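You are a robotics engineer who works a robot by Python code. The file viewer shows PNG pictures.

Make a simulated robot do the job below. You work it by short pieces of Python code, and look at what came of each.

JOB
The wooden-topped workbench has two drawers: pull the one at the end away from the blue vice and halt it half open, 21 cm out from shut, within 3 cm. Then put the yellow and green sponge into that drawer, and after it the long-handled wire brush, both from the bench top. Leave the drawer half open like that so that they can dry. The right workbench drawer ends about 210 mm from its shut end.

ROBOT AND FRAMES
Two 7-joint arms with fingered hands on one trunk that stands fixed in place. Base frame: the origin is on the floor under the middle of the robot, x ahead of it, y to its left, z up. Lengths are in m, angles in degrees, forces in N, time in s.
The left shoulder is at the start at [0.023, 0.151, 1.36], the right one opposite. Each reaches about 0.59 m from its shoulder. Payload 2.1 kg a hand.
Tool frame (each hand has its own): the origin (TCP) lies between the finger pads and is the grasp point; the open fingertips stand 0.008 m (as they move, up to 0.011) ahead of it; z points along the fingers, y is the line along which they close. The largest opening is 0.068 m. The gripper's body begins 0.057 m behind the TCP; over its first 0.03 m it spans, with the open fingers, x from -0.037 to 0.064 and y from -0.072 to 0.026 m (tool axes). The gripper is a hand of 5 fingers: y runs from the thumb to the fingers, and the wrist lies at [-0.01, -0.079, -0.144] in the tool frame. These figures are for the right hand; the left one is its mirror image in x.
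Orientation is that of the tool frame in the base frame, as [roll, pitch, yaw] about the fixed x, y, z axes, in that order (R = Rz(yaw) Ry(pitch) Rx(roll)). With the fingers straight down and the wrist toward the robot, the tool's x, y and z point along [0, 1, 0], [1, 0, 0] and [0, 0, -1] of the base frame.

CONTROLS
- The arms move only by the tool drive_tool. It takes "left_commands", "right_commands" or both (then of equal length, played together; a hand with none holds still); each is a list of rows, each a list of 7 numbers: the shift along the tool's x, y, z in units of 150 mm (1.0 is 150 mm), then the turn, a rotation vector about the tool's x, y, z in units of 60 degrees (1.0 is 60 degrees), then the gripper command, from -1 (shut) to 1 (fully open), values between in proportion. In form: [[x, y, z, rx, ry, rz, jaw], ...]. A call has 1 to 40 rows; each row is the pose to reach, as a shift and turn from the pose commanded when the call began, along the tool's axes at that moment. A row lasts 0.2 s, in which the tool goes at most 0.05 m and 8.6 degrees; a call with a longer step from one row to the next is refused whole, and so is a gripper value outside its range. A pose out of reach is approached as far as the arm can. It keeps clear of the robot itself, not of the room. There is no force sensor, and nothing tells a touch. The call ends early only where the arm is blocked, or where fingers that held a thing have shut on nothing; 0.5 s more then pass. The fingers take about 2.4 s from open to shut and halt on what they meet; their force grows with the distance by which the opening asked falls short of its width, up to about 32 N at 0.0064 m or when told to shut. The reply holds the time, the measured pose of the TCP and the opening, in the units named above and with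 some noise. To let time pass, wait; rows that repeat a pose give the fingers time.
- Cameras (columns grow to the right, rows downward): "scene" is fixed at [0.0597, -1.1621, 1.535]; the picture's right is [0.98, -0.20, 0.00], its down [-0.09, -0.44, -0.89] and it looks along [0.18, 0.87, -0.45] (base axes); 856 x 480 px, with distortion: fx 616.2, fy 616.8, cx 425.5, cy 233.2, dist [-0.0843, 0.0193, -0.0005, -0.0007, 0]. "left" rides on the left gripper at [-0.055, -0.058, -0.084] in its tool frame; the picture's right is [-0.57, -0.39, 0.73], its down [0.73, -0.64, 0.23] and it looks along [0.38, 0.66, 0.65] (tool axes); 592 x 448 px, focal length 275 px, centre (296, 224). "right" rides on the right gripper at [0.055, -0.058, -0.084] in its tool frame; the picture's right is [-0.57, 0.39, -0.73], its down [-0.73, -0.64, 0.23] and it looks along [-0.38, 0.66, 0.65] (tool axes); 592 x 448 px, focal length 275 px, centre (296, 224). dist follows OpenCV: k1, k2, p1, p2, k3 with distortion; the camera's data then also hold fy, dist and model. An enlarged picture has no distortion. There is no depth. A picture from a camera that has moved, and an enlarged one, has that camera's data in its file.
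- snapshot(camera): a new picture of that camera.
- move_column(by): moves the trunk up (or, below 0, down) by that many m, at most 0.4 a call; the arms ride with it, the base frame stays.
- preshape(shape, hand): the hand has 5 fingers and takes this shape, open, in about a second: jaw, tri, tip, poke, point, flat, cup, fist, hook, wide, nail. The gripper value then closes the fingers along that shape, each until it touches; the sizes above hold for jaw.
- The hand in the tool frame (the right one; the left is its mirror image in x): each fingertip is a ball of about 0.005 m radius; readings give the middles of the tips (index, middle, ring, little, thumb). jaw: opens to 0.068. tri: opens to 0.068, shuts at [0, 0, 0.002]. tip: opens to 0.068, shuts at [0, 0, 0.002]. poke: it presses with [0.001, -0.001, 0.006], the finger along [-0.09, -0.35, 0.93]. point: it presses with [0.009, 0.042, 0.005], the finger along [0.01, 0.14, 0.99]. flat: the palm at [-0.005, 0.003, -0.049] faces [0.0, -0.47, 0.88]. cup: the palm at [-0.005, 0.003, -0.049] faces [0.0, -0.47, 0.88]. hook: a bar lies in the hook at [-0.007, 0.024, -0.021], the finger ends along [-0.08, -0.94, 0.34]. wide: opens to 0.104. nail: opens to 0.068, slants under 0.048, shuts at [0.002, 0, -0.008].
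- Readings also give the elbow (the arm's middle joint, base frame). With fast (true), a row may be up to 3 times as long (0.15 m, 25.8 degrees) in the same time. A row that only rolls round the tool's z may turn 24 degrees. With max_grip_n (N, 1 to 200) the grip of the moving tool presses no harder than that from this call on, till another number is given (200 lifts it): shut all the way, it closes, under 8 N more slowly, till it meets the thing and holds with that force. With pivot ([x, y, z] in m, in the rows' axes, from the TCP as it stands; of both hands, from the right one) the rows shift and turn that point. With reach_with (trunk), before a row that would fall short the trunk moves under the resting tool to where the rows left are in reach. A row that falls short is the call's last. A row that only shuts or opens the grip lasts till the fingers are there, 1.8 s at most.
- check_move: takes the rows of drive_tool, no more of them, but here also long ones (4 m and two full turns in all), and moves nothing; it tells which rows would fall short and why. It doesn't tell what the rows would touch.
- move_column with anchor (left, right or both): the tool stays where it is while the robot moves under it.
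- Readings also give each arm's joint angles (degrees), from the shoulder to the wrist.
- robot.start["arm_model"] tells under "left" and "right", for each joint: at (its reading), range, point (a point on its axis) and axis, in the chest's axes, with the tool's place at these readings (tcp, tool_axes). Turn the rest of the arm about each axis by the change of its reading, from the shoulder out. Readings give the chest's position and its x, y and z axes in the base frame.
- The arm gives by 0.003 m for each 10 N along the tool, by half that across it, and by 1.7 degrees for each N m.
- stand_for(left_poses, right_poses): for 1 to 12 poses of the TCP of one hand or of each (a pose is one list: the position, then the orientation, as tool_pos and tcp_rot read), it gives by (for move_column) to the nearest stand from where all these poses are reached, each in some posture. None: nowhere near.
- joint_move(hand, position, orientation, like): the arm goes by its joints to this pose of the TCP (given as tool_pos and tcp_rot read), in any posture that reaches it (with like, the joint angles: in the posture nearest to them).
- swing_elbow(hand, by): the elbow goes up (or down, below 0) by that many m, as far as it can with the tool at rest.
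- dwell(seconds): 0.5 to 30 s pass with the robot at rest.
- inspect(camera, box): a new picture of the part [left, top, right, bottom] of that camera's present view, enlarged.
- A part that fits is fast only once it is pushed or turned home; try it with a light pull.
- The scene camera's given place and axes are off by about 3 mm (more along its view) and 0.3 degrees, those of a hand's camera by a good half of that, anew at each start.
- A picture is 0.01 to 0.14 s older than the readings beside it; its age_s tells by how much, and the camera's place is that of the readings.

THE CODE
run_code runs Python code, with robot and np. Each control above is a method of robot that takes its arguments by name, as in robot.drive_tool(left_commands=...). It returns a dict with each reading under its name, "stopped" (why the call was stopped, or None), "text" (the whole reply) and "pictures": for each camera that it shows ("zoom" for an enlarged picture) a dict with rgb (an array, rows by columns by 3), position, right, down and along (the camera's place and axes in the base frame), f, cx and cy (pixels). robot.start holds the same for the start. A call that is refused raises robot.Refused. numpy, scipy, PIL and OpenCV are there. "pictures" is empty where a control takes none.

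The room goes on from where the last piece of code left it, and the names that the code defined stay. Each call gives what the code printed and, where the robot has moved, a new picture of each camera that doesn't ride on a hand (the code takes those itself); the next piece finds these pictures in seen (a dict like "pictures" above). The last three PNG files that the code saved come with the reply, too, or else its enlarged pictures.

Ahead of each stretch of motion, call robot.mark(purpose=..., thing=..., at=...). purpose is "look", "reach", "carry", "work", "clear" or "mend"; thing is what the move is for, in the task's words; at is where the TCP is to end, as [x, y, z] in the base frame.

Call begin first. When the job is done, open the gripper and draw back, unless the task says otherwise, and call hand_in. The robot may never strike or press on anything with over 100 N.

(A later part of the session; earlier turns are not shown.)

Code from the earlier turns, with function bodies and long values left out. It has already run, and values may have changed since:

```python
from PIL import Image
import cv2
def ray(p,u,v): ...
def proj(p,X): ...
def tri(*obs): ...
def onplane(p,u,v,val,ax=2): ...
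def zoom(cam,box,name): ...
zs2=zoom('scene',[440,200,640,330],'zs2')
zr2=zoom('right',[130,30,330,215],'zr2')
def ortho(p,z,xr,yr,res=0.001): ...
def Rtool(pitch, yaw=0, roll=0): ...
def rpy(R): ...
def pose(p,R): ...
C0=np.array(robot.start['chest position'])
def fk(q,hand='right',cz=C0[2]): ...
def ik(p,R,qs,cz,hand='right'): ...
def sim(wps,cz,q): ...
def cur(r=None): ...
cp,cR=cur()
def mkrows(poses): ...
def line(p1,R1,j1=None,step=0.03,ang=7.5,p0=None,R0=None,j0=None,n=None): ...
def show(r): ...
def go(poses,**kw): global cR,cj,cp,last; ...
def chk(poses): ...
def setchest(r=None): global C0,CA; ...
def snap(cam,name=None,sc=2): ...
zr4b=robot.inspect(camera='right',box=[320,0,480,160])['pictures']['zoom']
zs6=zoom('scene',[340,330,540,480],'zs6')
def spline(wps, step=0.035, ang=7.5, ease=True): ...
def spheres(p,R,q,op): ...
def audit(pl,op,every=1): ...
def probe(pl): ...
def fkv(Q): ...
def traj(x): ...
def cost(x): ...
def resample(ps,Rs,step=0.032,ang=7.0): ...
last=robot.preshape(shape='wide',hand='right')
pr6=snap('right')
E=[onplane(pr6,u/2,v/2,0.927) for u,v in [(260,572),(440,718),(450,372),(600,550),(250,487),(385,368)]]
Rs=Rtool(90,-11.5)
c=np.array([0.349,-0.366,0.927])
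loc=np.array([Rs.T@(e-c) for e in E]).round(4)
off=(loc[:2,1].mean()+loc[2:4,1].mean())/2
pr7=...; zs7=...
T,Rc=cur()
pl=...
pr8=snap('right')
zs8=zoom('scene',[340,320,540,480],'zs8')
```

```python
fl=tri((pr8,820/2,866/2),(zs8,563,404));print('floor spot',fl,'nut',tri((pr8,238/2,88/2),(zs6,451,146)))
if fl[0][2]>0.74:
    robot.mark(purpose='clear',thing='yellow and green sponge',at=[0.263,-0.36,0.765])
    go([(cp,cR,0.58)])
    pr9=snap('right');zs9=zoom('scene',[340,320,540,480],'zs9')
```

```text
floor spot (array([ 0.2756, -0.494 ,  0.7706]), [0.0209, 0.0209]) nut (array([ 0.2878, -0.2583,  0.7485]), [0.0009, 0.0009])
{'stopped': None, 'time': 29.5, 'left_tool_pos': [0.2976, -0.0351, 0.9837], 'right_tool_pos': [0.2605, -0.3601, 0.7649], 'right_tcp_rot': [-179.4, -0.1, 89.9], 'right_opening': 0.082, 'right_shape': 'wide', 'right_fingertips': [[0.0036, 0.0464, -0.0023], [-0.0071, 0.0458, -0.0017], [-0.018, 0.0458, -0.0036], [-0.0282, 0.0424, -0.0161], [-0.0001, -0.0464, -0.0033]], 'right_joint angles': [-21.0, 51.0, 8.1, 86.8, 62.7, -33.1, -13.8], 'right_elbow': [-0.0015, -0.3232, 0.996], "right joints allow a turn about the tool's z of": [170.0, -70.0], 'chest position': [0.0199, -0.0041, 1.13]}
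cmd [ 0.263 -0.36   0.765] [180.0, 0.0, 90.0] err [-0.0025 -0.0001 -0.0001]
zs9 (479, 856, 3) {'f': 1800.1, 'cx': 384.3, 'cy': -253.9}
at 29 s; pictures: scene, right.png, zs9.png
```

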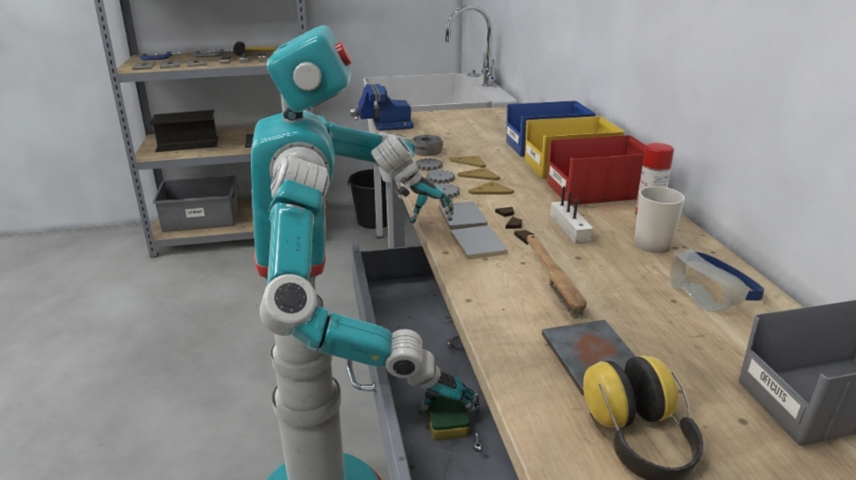

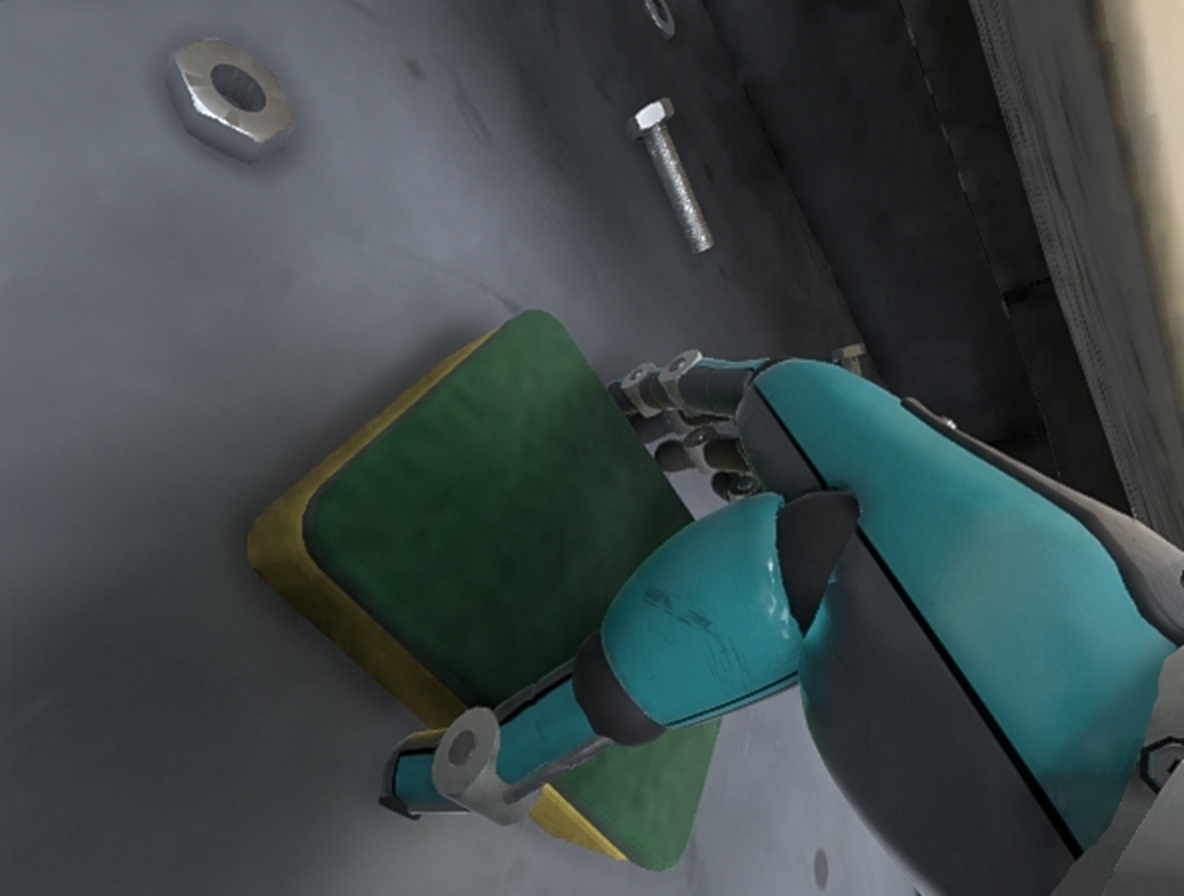

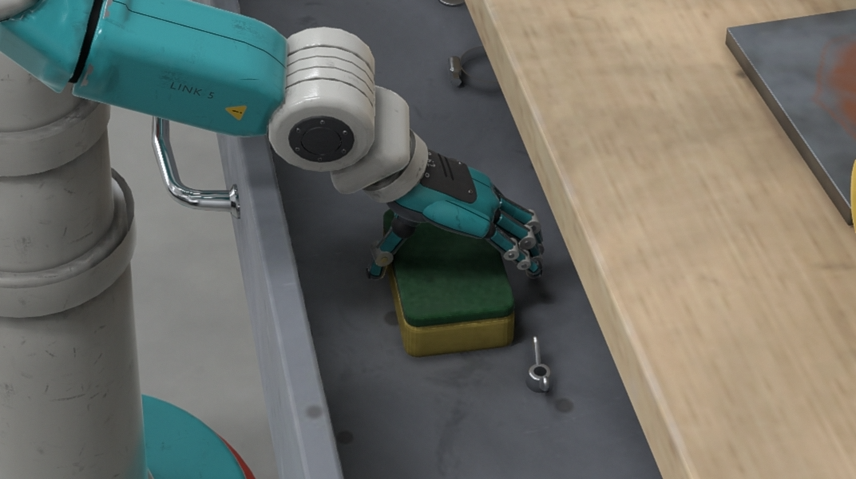

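```python
def epi(p,y,name):
    # strip picture: rows = angle about the brush's line, to read its outline
    o=p['position'];zs=np.arange(0.98,0.88,-0.0002);ys=np.arange(-0.17,-0.34,-0.0005)
    d=np.array([0.505-o[0],0.93-o[2]]);d/=np.linalg.norm(d);n=np.array([-d[1],d[0]])
    s=zs-0.93;S,Y=np.meshgrid(s,ys,indexing='ij')
    P=np.stack([0.505+n[0]*S.ravel(),Y.ravel(),0.93+n[1]*S.ravel()],1)
    uv=proj(p,P).reshape(S.shape+(2,)).astype(np.float32)
    im=cv2.remap(np.ascontiguousarray(p['rgb']),uv[...,0],uv[...,1],cv2.INTER_CUBIC)
    for k in range(-4,5):
        r=int(250-k*50);cv2.line(im,(0,r),(340,r),(255,0,0),1);cv2.putText(im,'%d'%(k*10),(2,r-2),0,.4,(0,0,255),1)
    cv2.putText(im,name,(100,15),0,.5,(0,0,255),1);print(name,'n',n.round(3))
    return im
Image.fromarray(np.hstack([epi(p,0,n) for p,n in[(zs2,'zs2'),(zr2,'zr2'),(zr4b,'zr4b'),(pr6,'pr6')]])).save('o1.png')
setchest()
jw=lambda o:o/0.052-1
pl=spline([[0.263,-0.36,0.765,90,0,0.58],[0.26,-0.36,0.788,90,0,0.58],[0.238,-0.355,0.825,90,0,0.45],[0.232,-0.345,0.88,88,0,0.25],[0.26,-0.325,0.94,86,0,jw(0.058)],[0.37,-0.275,0.972,86,0,jw(0.058)],[0.475,-0.228,0.98,88,-1,jw(0.058)],[0.50,-0.22,0.968,88,-1,jw(0.058)]],step=0.033)
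audit(pl,0.075);chk(pl+[(np.array([0.505,-0.22,0.929]),Rtool(88,-1),0)])
```

```text
zs2 n [0.805 0.593]
zr2 n [0.692 0.722]
zr4b n [0.23  0.973]
pr6 n [0.492 0.871]
0 [ 0.261 -0.36   0.782] [-23  52  11  91  61 -35 -10] 0.0 {'front': (0.022, 'hous'), 'bench': (0.021, 'mcp')}
1 [ 0.248 -0.358  0.808] [-33  52  21 100  61 -39  -7] 0.0 {'front': (0.029, 'cam'), 'bench': (0.02, 'mcp')}
2 [ 0.236 -0.353  0.836] [-41  50  32 109  61 -45  -5] 0.0 {'front': (0.026, 'thumb2'), 'bench': (0.013, 'pip')}
3 [ 0.232 -0.348  0.868] [-45  49  41 117  62 -50  -3] 0.0 {'front': (0.026, 'thumb'), 'bench': (0.017, 'pip')}
4 [ 0.235 -0.34   0.898] [-46  49  47 123  63 -55   1] 0.0 {'front': (0.045, 'thumb'), 'bench': (0.015, 'tip')}
5 [ 0.248 -0.332  0.926] [-44  52  50 126  64 -60   6] 0.0 {'bench': (0.024, 'tip')}
6 [ 0.269 -0.32   0.946] [-40  59  48 127  63 -62  14] 0.0 {'bench': (0.043, 'tip')}
7 [ 0.296 -0.307  0.957] [-37  70  42 125  62 -60  23] 0.0 {}
8 [ 0.325 -0.295  0.964] [-36  83  37 121  62 -54  33] 0.0 {}
9 [ 0.354 -0.282  0.97 ] [-41  97  37 115  64 -46  42] 0.0 {}
10 [ 0.383 -0.269  0.973] [-47 108  39 108  66 -41  48] 0.0 {}
11 [ 0.411 -0.256  0.977] [-52 118  42 100  71 -38  49] 0.0 {}
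12 [ 0.44  -0.242  0.979] [-57 127  45  90  78 -37  46] 0.0 {}
13 [ 0.469 -0.23   0.98 ] [-63 135  49  78  87 -37  40] 0.0 {}
14 [ 0.49  -0.223  0.975] [-65 143  45  67  97 -33  34] 0.0 {}
15 [ 0.5   -0.22   0.968] [-65 146  40  65 102 -29  32] 5.2 {}
right hand would fall short: row 17 (row 17: joint 1, 2 at its end (1 is at the shoulder); short by 0.038 m and 0.0 degrees; another posture of the arm reaches the last pose; with reach_with the robot looks for a place from which the rows are in reach)
right fingertips at the last pose, as now bent (base frame): [[0.55, -0.216, 0.931], [0.55, -0.227, 0.931], [0.55, -0.238, 0.933], [0.546, -0.248, 0.944], [0.458, -0.219, 0.929]]
at 29 s; pictures: scene, o1.png
```

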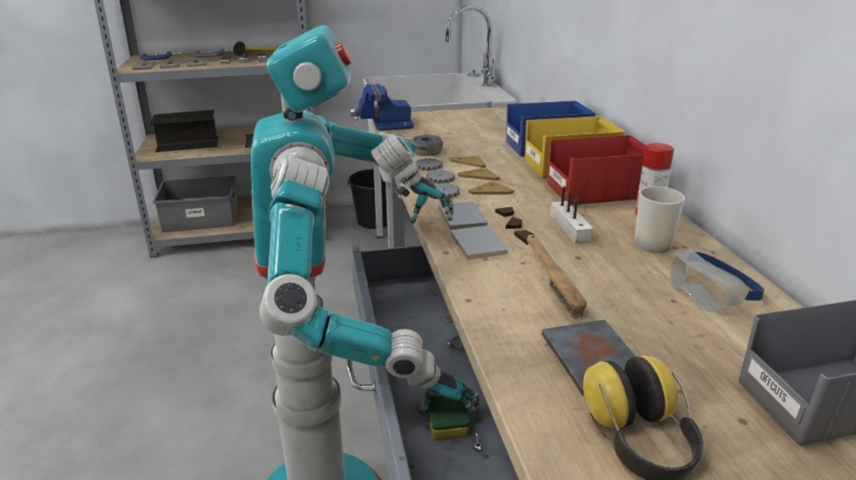

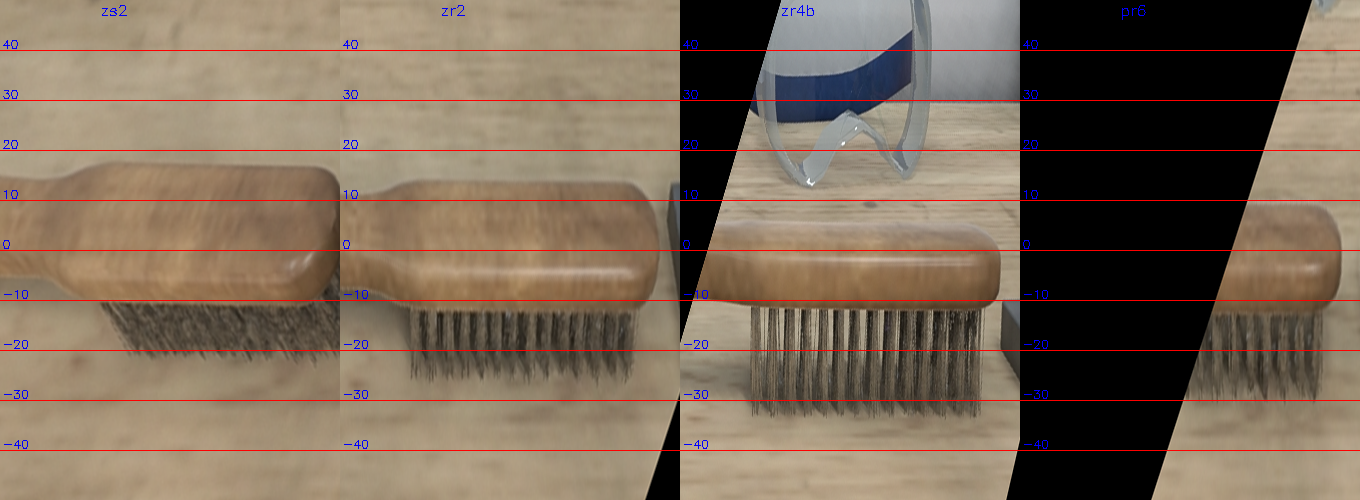

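```python
def endq(pl,q=None):
    q=np.array(last['right_joint angles']) if q is None else q;em=0
    for p,R,j in pl:
        q,e=ik(p,R,q,C0[2]);em=max(em,e)
    return q.round().astype(int),round(em,1),fk(q,'right',C0[2])[2][3].round(2)
def mk(pm,ym,zm,yy,pe=88):
    j=jw(0.058)
    return spline([[0.263,-0.36,0.765,90,0,0.58],[0.26,-0.36,0.788,90,0,0.58],[0.236,-0.36+yy*.2,0.825,90,ym*.2,0.45],[0.228,-0.36+yy*.6,0.88,90+(pm-90)*.4,ym*.6,0.25],[0.255,-0.36+yy,0.94,pm,ym,j],[0.37,(-0.36+yy-0.22)/2,zm,pm,ym*.8,j],[0.478,-0.225,0.98,pe,-1,j],[0.505,-0.22,0.962,pe,-1,j]],step=0.033)
for a in [(88,0,.972,.035),(98,0,.972,.035),(88,-15,.972,.035),(88,15,.972,.035),(88,0,.972,.09),(95,15,.98,.06),(90,25,.98,.06),(75,0,.972,.035)]:
    print(a,endq(mk(*a)+[(np.array([0.51,-0.22,0.926]),Rtool(88,-1),0)]))
```

```text
(88, 0, 0.972, 0.035) (array([-65, 146,  32,  71,  92, -19,  47]), np.float64(29.4), array([ 0.22, -0.26,  1.18]))
(98, 0, 0.972, 0.035) (array([-65, 146,  32,  71,  92, -19,  47]), np.float64(29.4), array([ 0.22, -0.26,  1.18]))
(88, -15, 0.972, 0.035) (array([-65, 146,  32,  71,  92, -19,  47]), np.float64(29.4), array([ 0.22, -0.26,  1.18]))
(88, 15, 0.972, 0.035) (array([-65, 146,  32,  71,  92, -19,  47]), np.float64(29.4), array([ 0.22, -0.26,  1.18]))
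(88, 0, 0.972, 0.09) (array([-65, 146,  32,  71,  92, -19,  47]), np.float64(29.4), array([ 0.22, -0.26,  1.18]))
(95, 15, 0.98, 0.06) (array([-65, 146,  32,  71,  92, -19,  47]), np.float64(29.4), array([ 0.22, -0.26,  1.18]))
(90, 25, 0.98, 0.06) (array([-65, 146,  32,  71,  92, -19,  47]), np.float64(29.4), array([ 0.22, -0.26,  1.18]))
(75, 0, 0.972, 0.035) (array([ 64,  25, -32,  51,  35, -63,   8]), np.float64(0.0), array([ 0.22, -0.23,  1.05]))
at 29 s; pictures: none, as the robot has not moved
```

```python
for a in [(70,0,.972,.035),(65,0,.975,.035),(75,-10,.972,.035),(75,0,.972,.07),(80,0,.972,.035),(70,-10,.975,.06)]:
    pl=mk(*a)+[(np.array([0.51,-0.22,0.926]),Rtool(88,-1),0)]
    print(a,endq(pl),robot.check_move(right_commands=mkrows(pl))['text'].split('\n')[0][:100])
pl=mk(70,0,.975,.035);audit(pl,0.072)
```

```text
(70, 0, 0.972, 0.035) (array([ 64,  24, -28,  51,  33, -64,   6]), np.float64(0.0), array([ 0.22, -0.23,  1.04])) every row is in reach
(65, 0, 0.975, 0.035) (array([ 63,  23, -25,  51,  31, -64,   5]), np.float64(0.0), array([ 0.22, -0.23,  1.04])) every row is in reach
(75, -10, 0.972, 0.035) (array([ 64,  24, -28,  51,  33, -64,   6]), np.float64(0.0), array([ 0.22, -0.23,  1.04])) every row is in reach
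(75, 0, 0.972, 0.07) (array([ 64,  24, -29,  51,  34, -63,   7]), np.float64(0.0), array([ 0.22, -0.23,  1.04])) every row is in reach
(80, 0, 0.972, 0.035) (array([-65, 146,  32,  71,  92, -19,  47]), np.float64(29.4), array([ 0.22, -0.26,  1.18])) every row is in reach
(70, -10, 0.975, 0.06) (array([ 63,  22, -23,  51,  29, -65,   4]), np.float64(0.0), array([ 0.22, -0.22,  1.04])) every row is in reach
0 [ 0.261 -0.36   0.783] [-23  52  11  91  61 -35 -10] 0.0 {'front': (0.022, 'hous'), 'bench': (0.021, 'mcp')}
1 [ 0.246 -0.357  0.809] [-34  52  22 101  60 -40  -7] 0.0 {'front': (0.029, 'cam'), 'bench': (0.022, 'mcp')}
2 [ 0.233 -0.35   0.837] [-42  49  33 111  60 -44  -5] 0.0 {'front': (0.025, 'thumb2'), 'bench': (0.017, 'pip')}
3 [ 0.228 -0.342  0.869] [-47  44  42 120  61 -45  -5] 0.0 {'front': (0.024, 'thumb'), 'bench': (0.024, 'pip')}
4 [ 0.232 -0.335  0.9  ] [-49  41  48 126  63 -45  -5] 0.0 {'front': (0.041, 'thumb'), 'bench': (0.022, 'tip')}
5 [ 0.246 -0.329  0.929] [-47  40  51 130  64 -44  -4] 0.0 {'bench': (0.039, 'tip')}
6 [ 0.269 -0.318  0.949] [-41  44  49 132  58 -48   5] 0.0 {}
7 [ 0.297 -0.305  0.961] [-33  51  41 131  52 -52  15] 0.0 {}
8 [ 0.326 -0.292  0.968] [-22  58  30 128  47 -53  23] 0.0 {}
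9 [ 0.355 -0.279  0.973] [ -5  62  14 124  43 -56  28] 0.0 {}
10 [ 0.385 -0.265  0.976] [ 15  57  -1 118  41 -62  27] 0.0 {}
11 [ 0.414 -0.251  0.978] [ 33  50 -12 107  40 -72  23] 0.0 {}
12 [ 0.444 -0.237  0.979] [ 49  41 -21  93  38 -80  18] 0.0 {}
13 [ 0.475 -0.226  0.98 ] [ 60  33 -26  75  36 -80  13] 0.0 {}
14 [ 0.495 -0.221  0.971] [ 64  28 -27  64  35 -75  10] 0.0 {}
15 [ 0.505 -0.22   0.962] [ 66  26 -28  58  34 -71   8] 0.0 {}
at 29 s; pictures: scene
```

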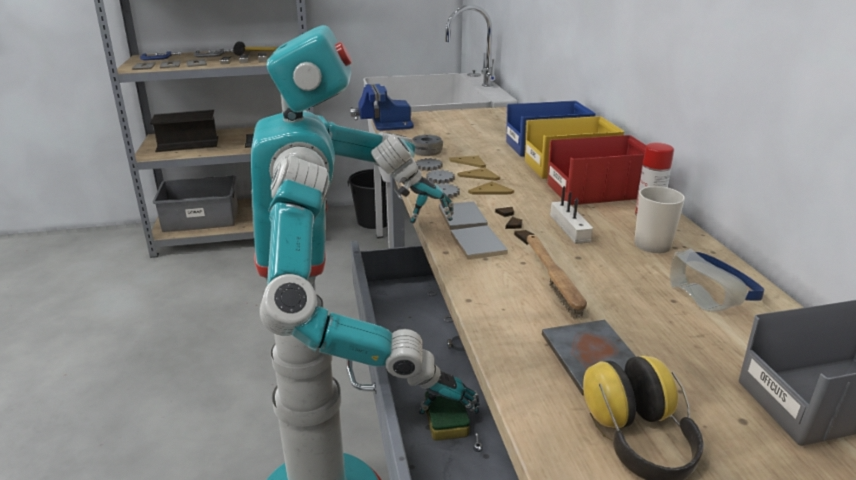

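```python
robot.mark(purpose='reach',thing='long-handled wire brush',at=[0.51,-0.22,0.926])
go(pl)
pr10=snap('right');zs10=zoom('scene',[480,210,620,330],'zs10');pl10=snap('left')
```

```text
{'stopped': None, 'time': 33.8, 'left_tool_pos': [0.2978, -0.0351, 0.9836], 'right_tool_pos': [0.5051, -0.2211, 0.9594], 'right_tcp_rot': [178.3, -0.1, 89.1], 'right_opening': 0.0579, 'right_shape': 'wide', 'right_fingertips': [[0.0037, 0.0336, 0.0037], [-0.007, 0.0346, 0.0033], [-0.0177, 0.0345, 0.0006], [-0.0289, 0.034, -0.0108], [-0.0003, -0.0336, 0.0022]], 'right_joint angles': [66.6, 30.3, -35.2, 60.5, 39.7, -70.1, 12.3], 'right_elbow': [0.2212, -0.2504, 1.0569], "right joints allow a turn about the tool's z of": [60.0, -30.0], 'chest position': [0.023, -0.0011, 1.1305]}
cmd [ 0.505 -0.22   0.962] [178.0, 0.0, 89.0] err [ 0.0001 -0.0011 -0.0026]
zs10 (479, 856, 3) {'f': 2437.0, 'cx': -69.0, 'cy': 92.3}
at 34 s; pictures: scene, right.png, zs10.png, left.png
```

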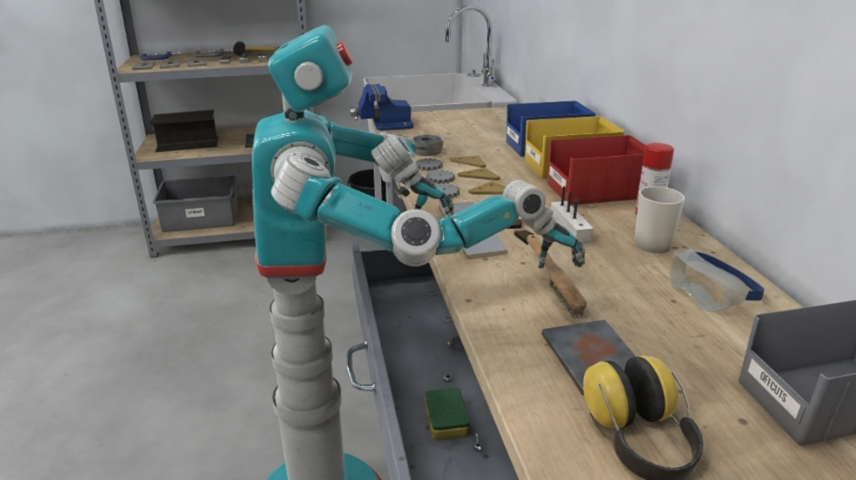

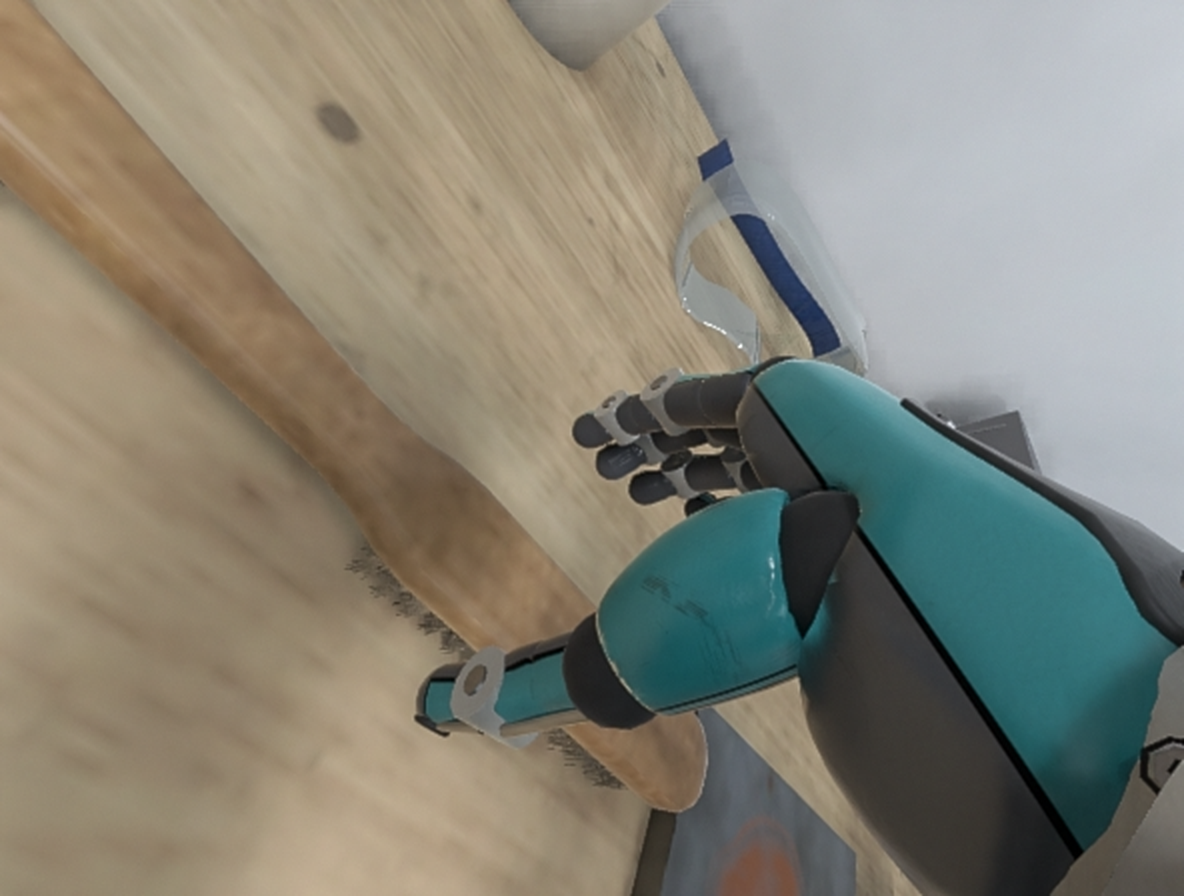

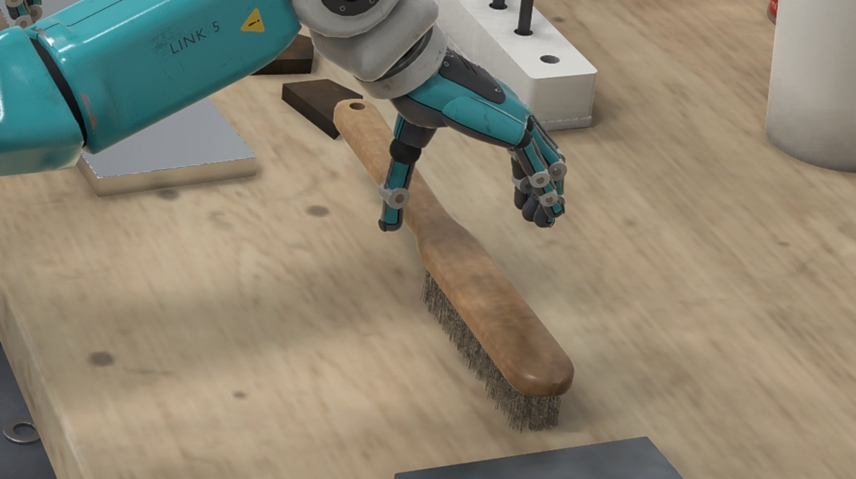

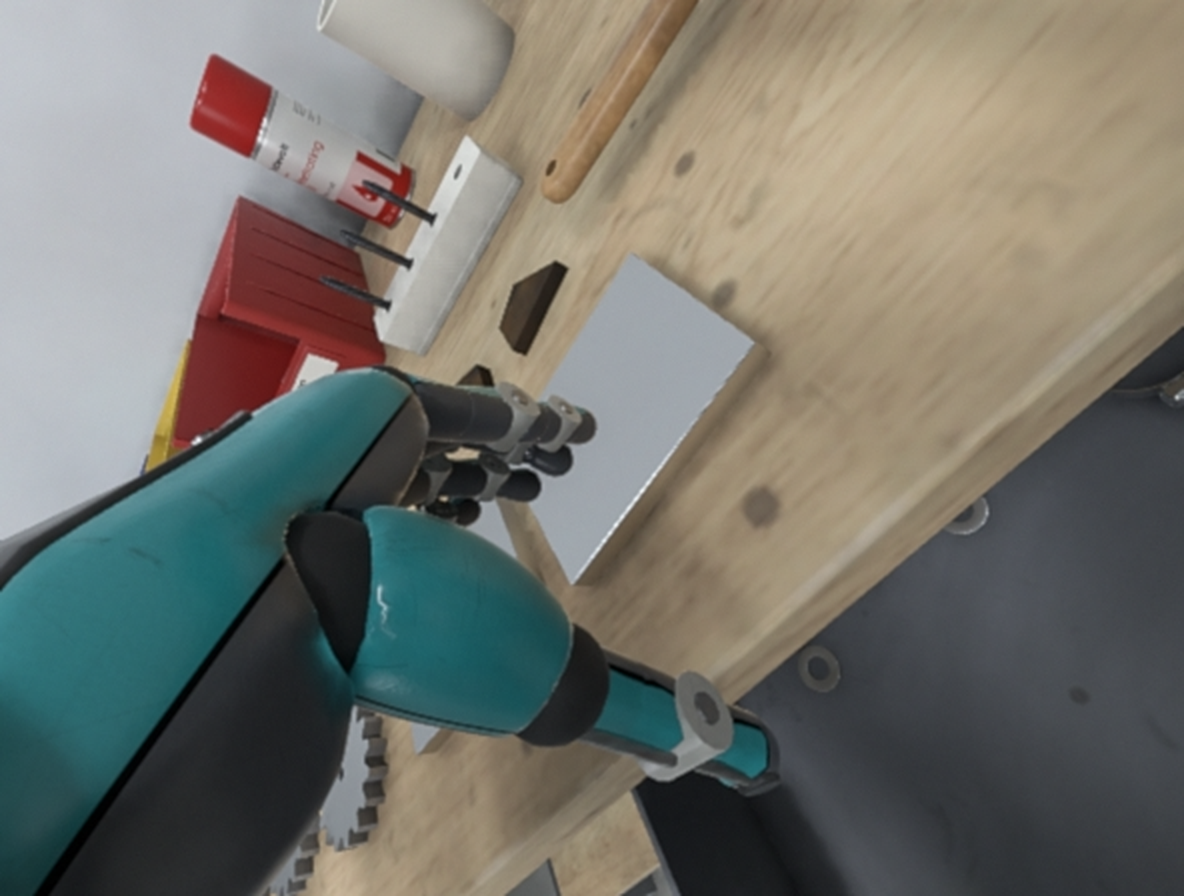

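```python
Image.fromarray(np.hstack([epi(p,0,n) for p,n in[(zs10,'zs10'),(pr10,'pr10'),(pr7,'pr7')]])).save('o1.png')
Image.fromarray(np.vstack([ortho(pr10,0.926,(0.47,0.56),(-0.36,-0.04),0.00033),ortho(zs10,0.926,(0.47,0.56),(-0.36,-0.04),0.00033),ortho(zr2,0.926,(0.47,0.56),(-0.36,-0.04),0.00033)])).save('o2.png')
T,Rc=cur();print(proj(zs10,[T+Rc@np.array(f) for f in last['right_fingertips']]));print(proj(pr10,[T+Rc@np.array(f) for f in last['right_fingertips']])*2)
Image.fromarray(ortho(seen['scene'],0.773,(0.1,0.36),(-0.5,0.15),0.0006)).save('o3.png')
```

```text
zs10 n [0.805 0.593]
pr10 n [0.88  0.475]
pr7 n [0.316 0.949]
[[514.24017779 199.54451204]
 [525.12799136 209.47842938]
 [534.41054415 215.64983327]
 [545.11061125 206.48031974]
 [383.97688314 217.43774613]]
[[595.17095577 438.54459235]
 [621.37213561 466.51279145]
 [651.58829025 494.15066872]
 [709.88380387 518.52259569]
 [462.12084249 705.11707052]]
at 34 s; pictures: o1.png, o2.png, o3.png
```

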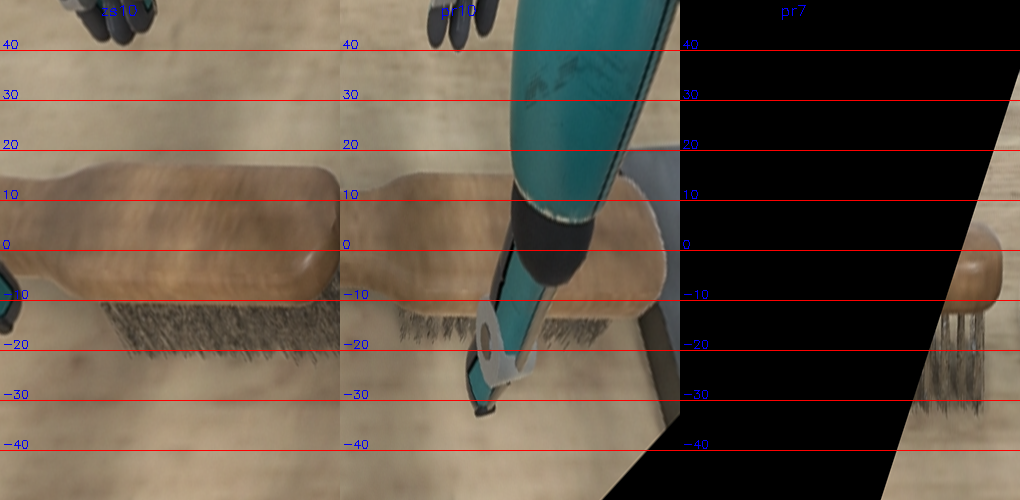

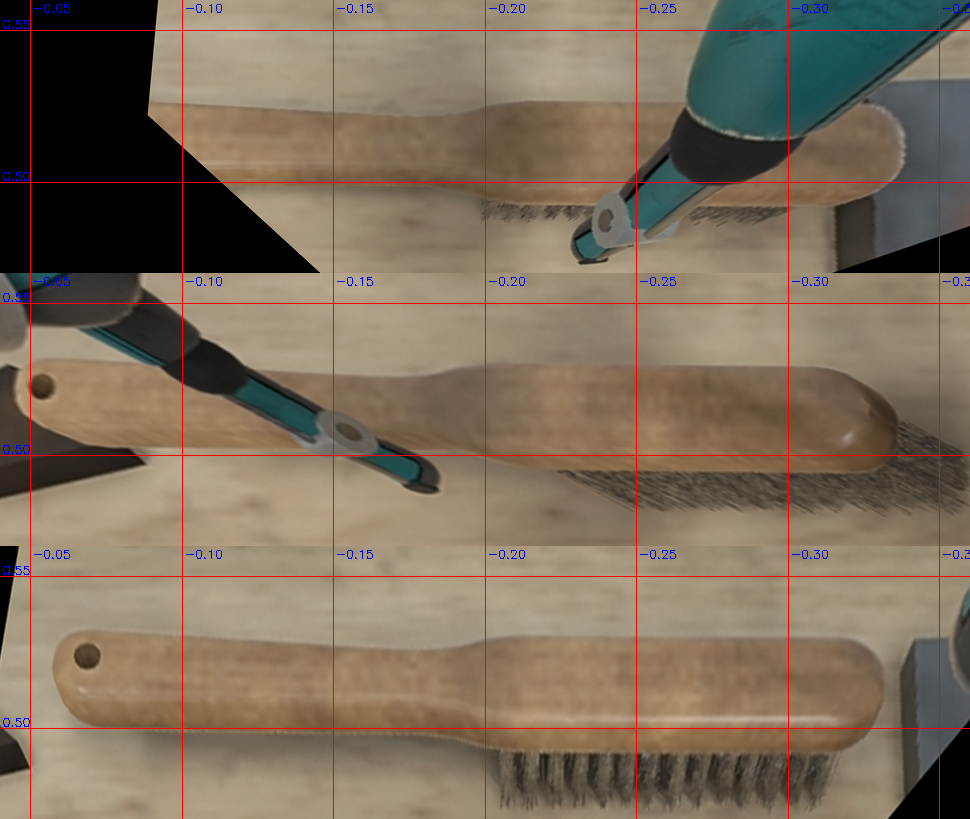

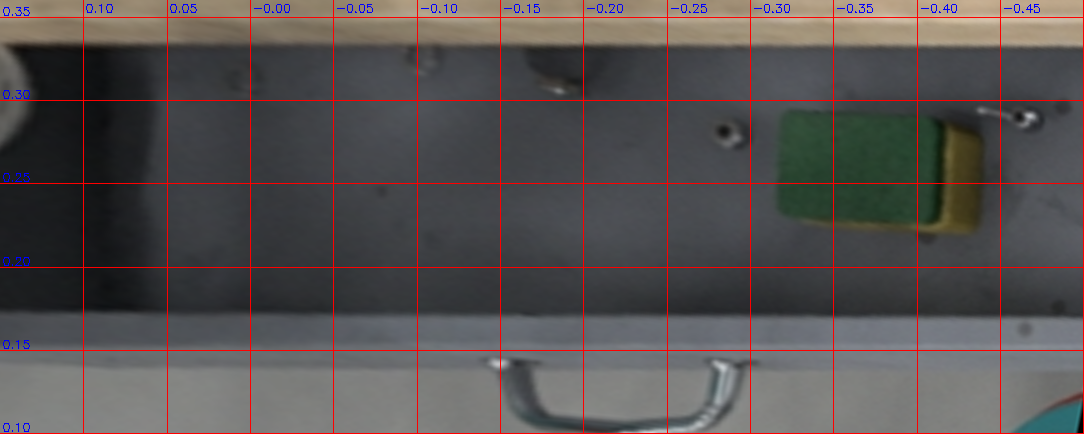

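```python
Rb=Rtool(88,-1)
robot.mark(purpose='reach',thing='long-handled wire brush',at=[0.509,-0.218,0.928])
pl=[(np.array([x,-0.218,z]),Rb,j) for x,z,j in[(0.508,0.948,jw(0.055)),(0.509,0.935,jw(0.051)),(0.509,0.9285,jw(0.047)),(0.509,0.9285,-1)]]
go(pl,max_grip_n=25)
pr11=snap('right');zs11=zoom('scene',[500,220,620,330],'zs11')
```

```text
{'stopped': None, 'time': 36.4, 'left_tool_pos': [0.2978, -0.0351, 0.9836], 'right_tool_pos': [0.5094, -0.2186, 0.9243], 'right_tcp_rot': [178.4, -0.1, 89.1], 'right_opening': 0.019, 'right_shape': 'wide', 'right_fingertips': [[0.0033, 0.0163, 0.0026], [-0.0074, 0.0136, 0.002], [-0.0177, 0.0122, -0.0002], [-0.0273, 0.0123, -0.0088], [0.0044, -0.0134, 0.0018]], 'right_joint angles': [63.3, 28.5, -35.7, 56.4, 38.4, -63.9, 11.5], 'right_elbow': [0.2171, -0.2409, 1.0442], "right joints allow a turn about the tool's z of": [60.0, -30.0], 'chest position': [0.0232, -0.0012, 1.1305]}
cmd [ 0.509  -0.218   0.9285] [178.0, 0.0, 89.0] err [ 0.0004 -0.0006 -0.0042]
zs11 (479, 856, 3) {'f': 2657.7, 'cx': -157.2, 'cy': 57.2}
at 36 s; pictures: scene, right.png, zs11.png
```

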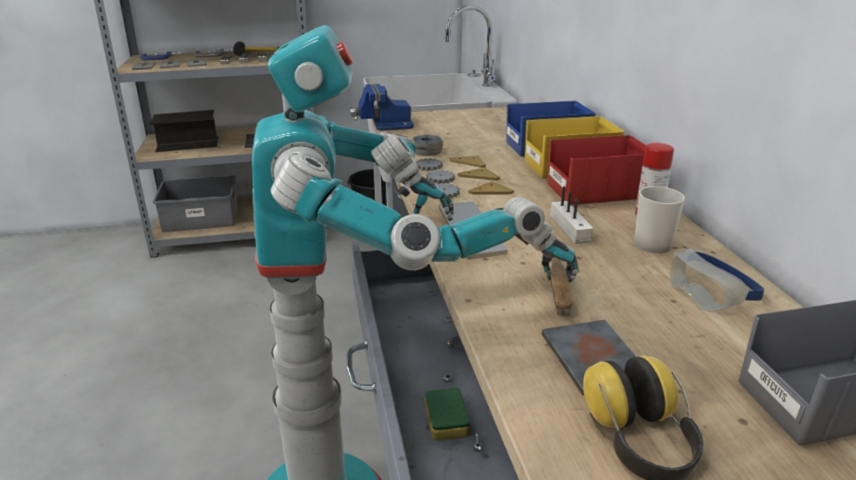

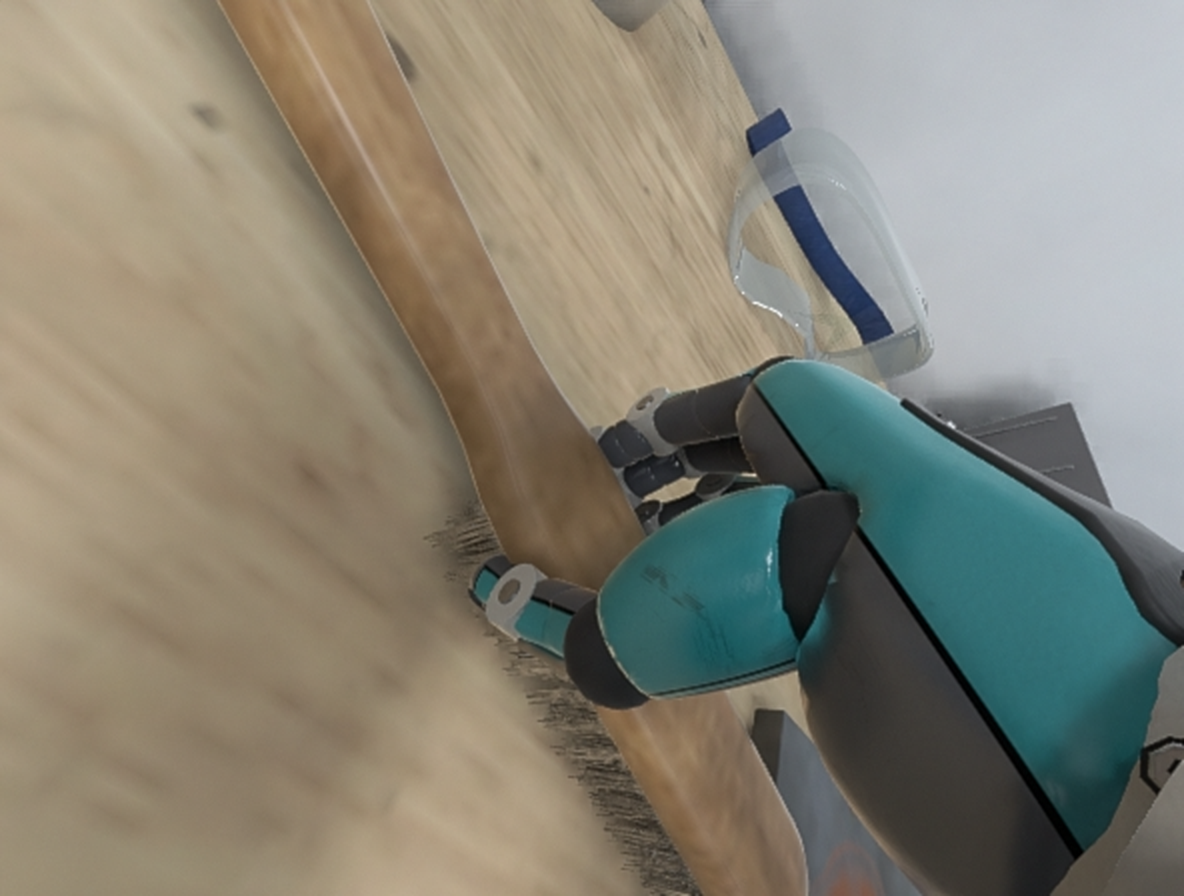

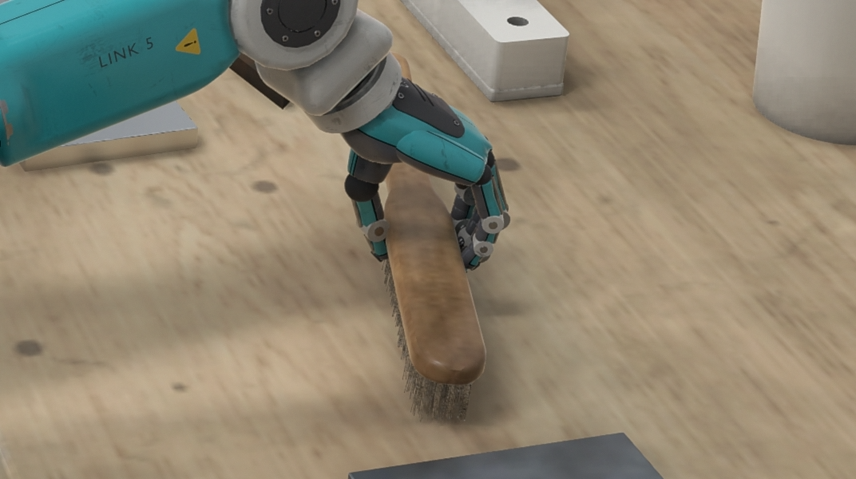

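```python
zl11=zoom('left',[220,0,380,120],'zl11')
zs11=zoom('scene',[515,220,605,325],'zs11')
Image.fromarray(np.vstack([ortho(p,0.932,(0.45,0.58),(-0.36,-0.04),0.00033) for p in (pr11,zs11,zl11)])).save('o2.png')
```

```text
zl11 (448, 592, 3) {'f': 1017.3, 'cx': 281.2, 'cy': 828.8}
zs11 (479, 856, 3) {'f': 2787.1, 'cx': -185.0, 'cy': 60.0}
at 36 s; pictures: zl11.png, zs11.png, o2.png
```

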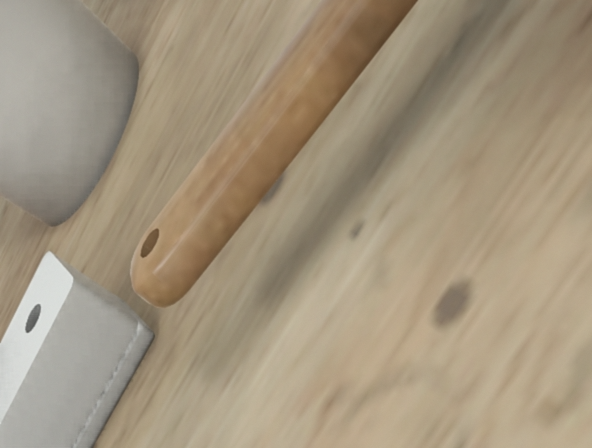

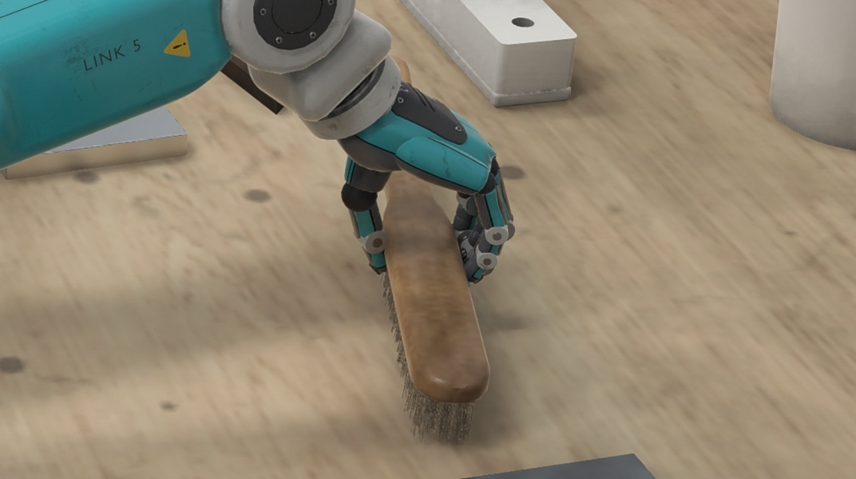

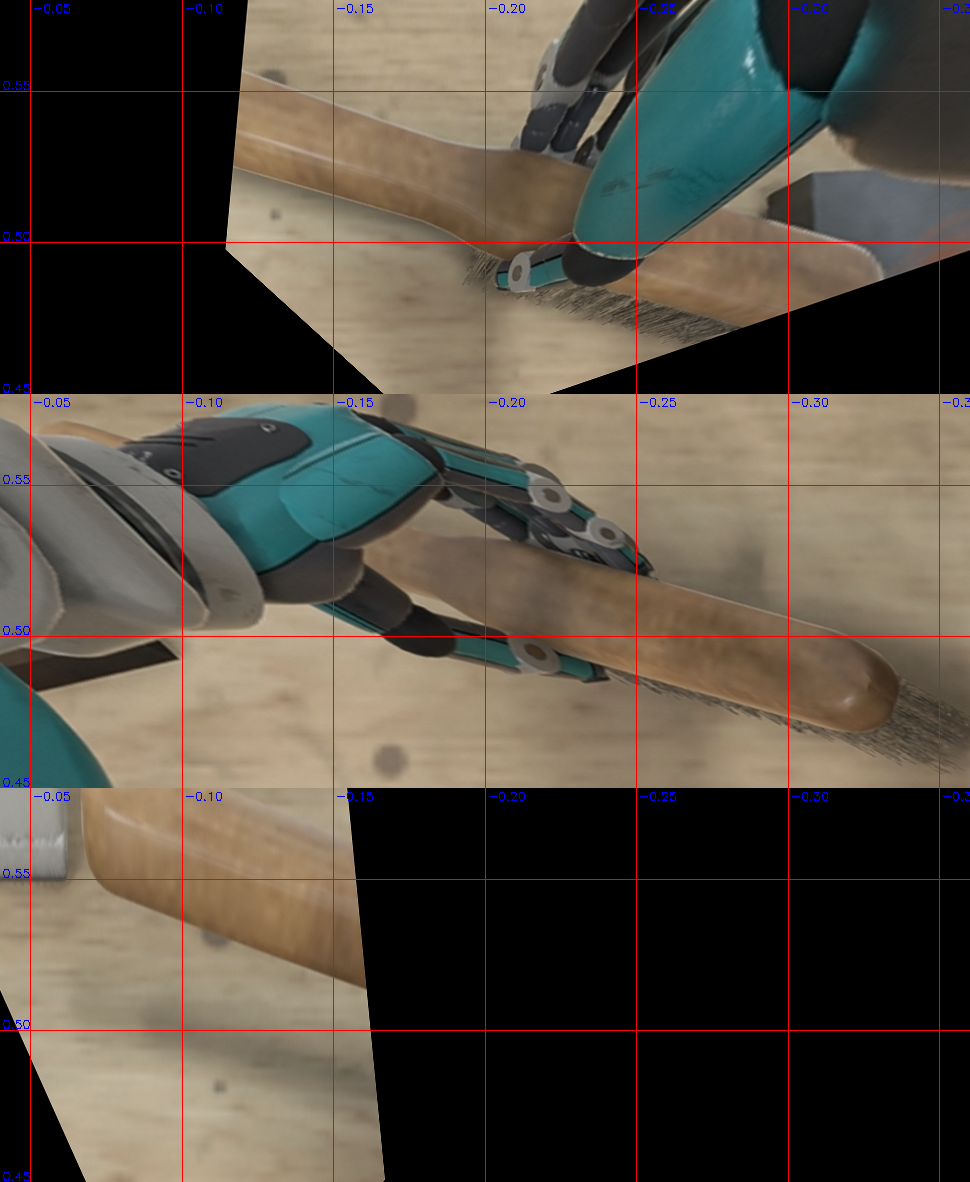

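```python
setchest()
WP=[[0.509,-0.218,0.9285,88,-1,-1],[0.503,-0.221,0.958,88,-1,-1],[0.44,-0.245,0.972,86,2,-1],[0.32,-0.28,0.968,84,6,-1],[0.248,-0.285,0.945,85,8,-1],[0.234,-0.265,0.89,88,8,-1],[0.243,-0.205,0.825,90,7,-1],[0.256,-0.185,0.788,91,6,-1]]
pl=spline(WP,step=0.028)
full=pl+[(np.array([0.262,-0.183,0.767]),Rtool(91,6),-1)]
audit(full,0.02);chk(full)
T,Rc=cur()
BL=[Rc.T@(np.array(a)-T) for a in([0.556,-0.065,0.94],[0.483,-0.33,0.93],[0.487,-0.31,0.899])]
for p,R,j in full: print([(p+R@b).round(3) for b in BL])
```

```text
0 [ 0.508 -0.219  0.943] [ 65  29 -35  56  39 -66  11] 0.0 {'bench': (0.037, 'thumb')}
1 [ 0.496 -0.224  0.963] [ 65  33 -34  65  40 -71  13] 0.0 {}
2 [ 0.472 -0.233  0.969] [ 59  40 -32  78  43 -74  15] 0.0 {}
3 [ 0.447 -0.243  0.972] [ 52  46 -28  88  47 -75  17] 0.0 {}
4 [ 0.422 -0.251  0.972] [ 45  53 -25  98  50 -74  19] 0.0 {}
5 [ 0.396 -0.26   0.971] [ 37  60 -20 105  54 -71  21] 0.0 {}
6 [ 0.371 -0.269  0.971] [ 25  69 -13 112  58 -66  23] 0.0 {}
7 [ 0.345 -0.276  0.969] [  5  69   7 118  60 -66  21] 0.0 {}
8 [ 0.319 -0.28   0.968] [ -8  62  24 124  60 -71  15] 0.0 {}
9 [ 0.292 -0.282  0.964] [-17  55  35 130  61 -74  10] 0.0 {}
10 [ 0.267 -0.284  0.956] [-24  48  43 134  63 -76   5] 0.0 {}
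11 [ 0.246 -0.285  0.941] [-29  42  46 137  63 -75   0] 0.0 {}
12 [ 0.237 -0.277  0.917] [-32  39  42 137  58 -73  -1] 0.0 {'bench': (0.041, 'tip')}
13 [ 0.234 -0.266  0.892] [-32  36  36 137  52 -70  -2] 0.0 {'bench': (0.035, 'pip')}
14 [ 0.235 -0.251  0.871] [-31  33  28 136  44 -68  -1] 0.0 {'bench': (0.031, 'pip')}
15 [ 0.237 -0.231  0.853] [-29  30  21 136  36 -68   1] 0.0 {'bench': (0.028, 'mcp')}
16 [ 0.241 -0.212  0.834] [-26  26  13 134  29 -67   2] 0.0 {'front': (0.048, 'cam'), 'bench': (0.024, 'mcp')}
17 [ 0.246 -0.197  0.813] [-23  22   8 129  23 -65   2] 0.0 {'front': (0.03, 'cam'), 'bench': (0.018, 'mcp')}
18 [ 0.252 -0.189  0.797] [-21  20   5 125  19 -63   2] 0.0 {'front': (0.021, 'cam'), 'bench': (0.015, 'mcp')}
19 [ 0.256 -0.185  0.788] [-20  19   3 122  18 -62   2] 0.0 {'front': (0.019, 'cam'), 'bench': (0.018, 'mcp')}
20 [ 0.262 -0.183  0.767] [-18  17   1 116  16 -57   0] 0.0 {'front': (0.018, 'hous'), 'bench': (0.033, 'mcp')}
every row is in reach
right fingertips at the last pose, as now bent (base frame): [[0.276, -0.178, 0.764], [0.275, -0.188, 0.764], [0.274, -0.199, 0.766], [0.275, -0.209, 0.775], [0.247, -0.18, 0.766]]
[array([ 0.554, -0.065,  0.959]), array([ 0.481, -0.33 ,  0.949]), array([ 0.485, -0.31 ,  0.918])]
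[array([ 0.542, -0.07 ,  0.978]), array([ 0.47 , -0.335,  0.968]), array([ 0.474, -0.315,  0.937])]
[array([ 0.515, -0.079,  0.986]), array([ 0.448, -0.345,  0.974]), array([ 0.452, -0.325,  0.943])]
[array([ 0.486, -0.087,  0.989]), array([ 0.425, -0.355,  0.977]), array([ 0.43 , -0.335,  0.946])]
[array([ 0.458, -0.095,  0.989]), array([ 0.402, -0.364,  0.977]), array([ 0.406, -0.344,  0.946])]
[array([ 0.43 , -0.104,  0.989]), array([ 0.378, -0.374,  0.976]), array([ 0.383, -0.353,  0.945])]
[array([ 0.402, -0.112,  0.989]), array([ 0.355, -0.382,  0.975]), array([ 0.359, -0.362,  0.944])]
[array([ 0.374, -0.118,  0.988]), array([ 0.33 , -0.389,  0.974]), array([ 0.334, -0.369,  0.943])]
[array([ 0.345, -0.122,  0.987]), array([ 0.306, -0.394,  0.972]), array([ 0.309, -0.373,  0.941])]
[array([ 0.317, -0.124,  0.983]), array([ 0.281, -0.396,  0.968]), array([ 0.284, -0.376,  0.937])]
[array([ 0.289, -0.126,  0.975]), array([ 0.257, -0.398,  0.961]), array([ 0.26 , -0.378,  0.93 ])]
[array([ 0.267, -0.126,  0.959]), array([ 0.236, -0.399,  0.946]), array([ 0.239, -0.378,  0.915])]
[array([ 0.259, -0.118,  0.934]), array([ 0.228, -0.391,  0.922]), array([ 0.23 , -0.371,  0.891])]
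[array([ 0.256, -0.107,  0.908]), array([ 0.225, -0.38 ,  0.898]), array([ 0.226, -0.36 ,  0.867])]
[array([ 0.258, -0.092,  0.886]), array([ 0.226, -0.365,  0.877]), array([ 0.227, -0.344,  0.846])]
[array([ 0.261, -0.072,  0.867]), array([ 0.228, -0.345,  0.859]), array([ 0.228, -0.325,  0.828])]
[array([ 0.266, -0.053,  0.849]), array([ 0.231, -0.326,  0.841]), array([ 0.231, -0.306,  0.809])]
[array([ 0.273, -0.039,  0.827]), array([ 0.235, -0.311,  0.819]), array([ 0.235, -0.291,  0.788])]
[array([ 0.28 , -0.031,  0.811]), array([ 0.24 , -0.303,  0.804]), array([ 0.24 , -0.283,  0.773])]
[array([ 0.284, -0.027,  0.801]), array([ 0.243, -0.299,  0.795]), array([ 0.244, -0.279,  0.764])]
[array([ 0.29 , -0.025,  0.78 ]), array([ 0.249, -0.297,  0.774]), array([ 0.25 , -0.277,  0.743])]
at 36 s; pictures: scene
```

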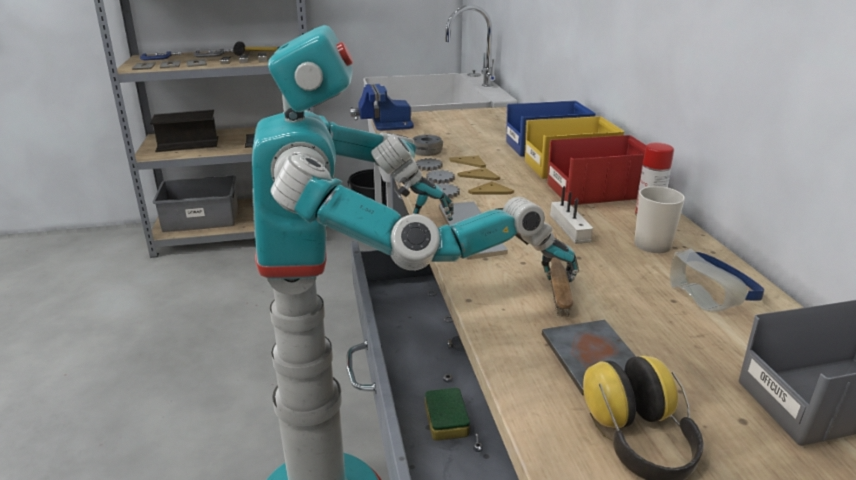

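```python
robot.mark(purpose='carry',thing='long-handled wire brush',at=[0.262,-0.183,0.767])
go(spline(WP[:5],step=0.028))
pr12=snap('right');pl12=snap('left');zs12=zoom('scene',[340,220,500,360],'zs12')
```

```text
{'stopped': None, 'time': 40.3, 'left_tool_pos': [0.2976, -0.0351, 0.9836], 'right_tool_pos': [0.2484, -0.2845, 0.9451], 'right_tcp_rot': [175.6, -0.1, 97.9], 'right_opening': 0.0182, 'right_shape': 'wide', 'right_fingertips': [[0.0056, 0.014, 0.0021], [-0.007, 0.0128, 0.0021], [-0.0183, 0.0141, -0.0008], [-0.0277, 0.0162, -0.008], [-0.0009, -0.0164, 0.0013]], 'right_joint angles': [34.1, 118.9, -63.5, 137.5, 39.0, -17.0, 60.2], 'right_elbow': [0.0026, -0.3542, 1.2096], "right joints allow a turn about the tool's z of": [20.0, -280.0], 'chest position': [0.0198, -0.0021, 1.1302]}
cmd [ 0.248 -0.285  0.945] [175.0, 0.0, 98.0] err [0.0004 0.0005 0.0001]
zs12 (479, 856, 3) {'f': 2100.3, 'cx': 446.7, 'cy': 44.9}
at 40 s; pictures: scene, right.png, left.png, zs12.png
```

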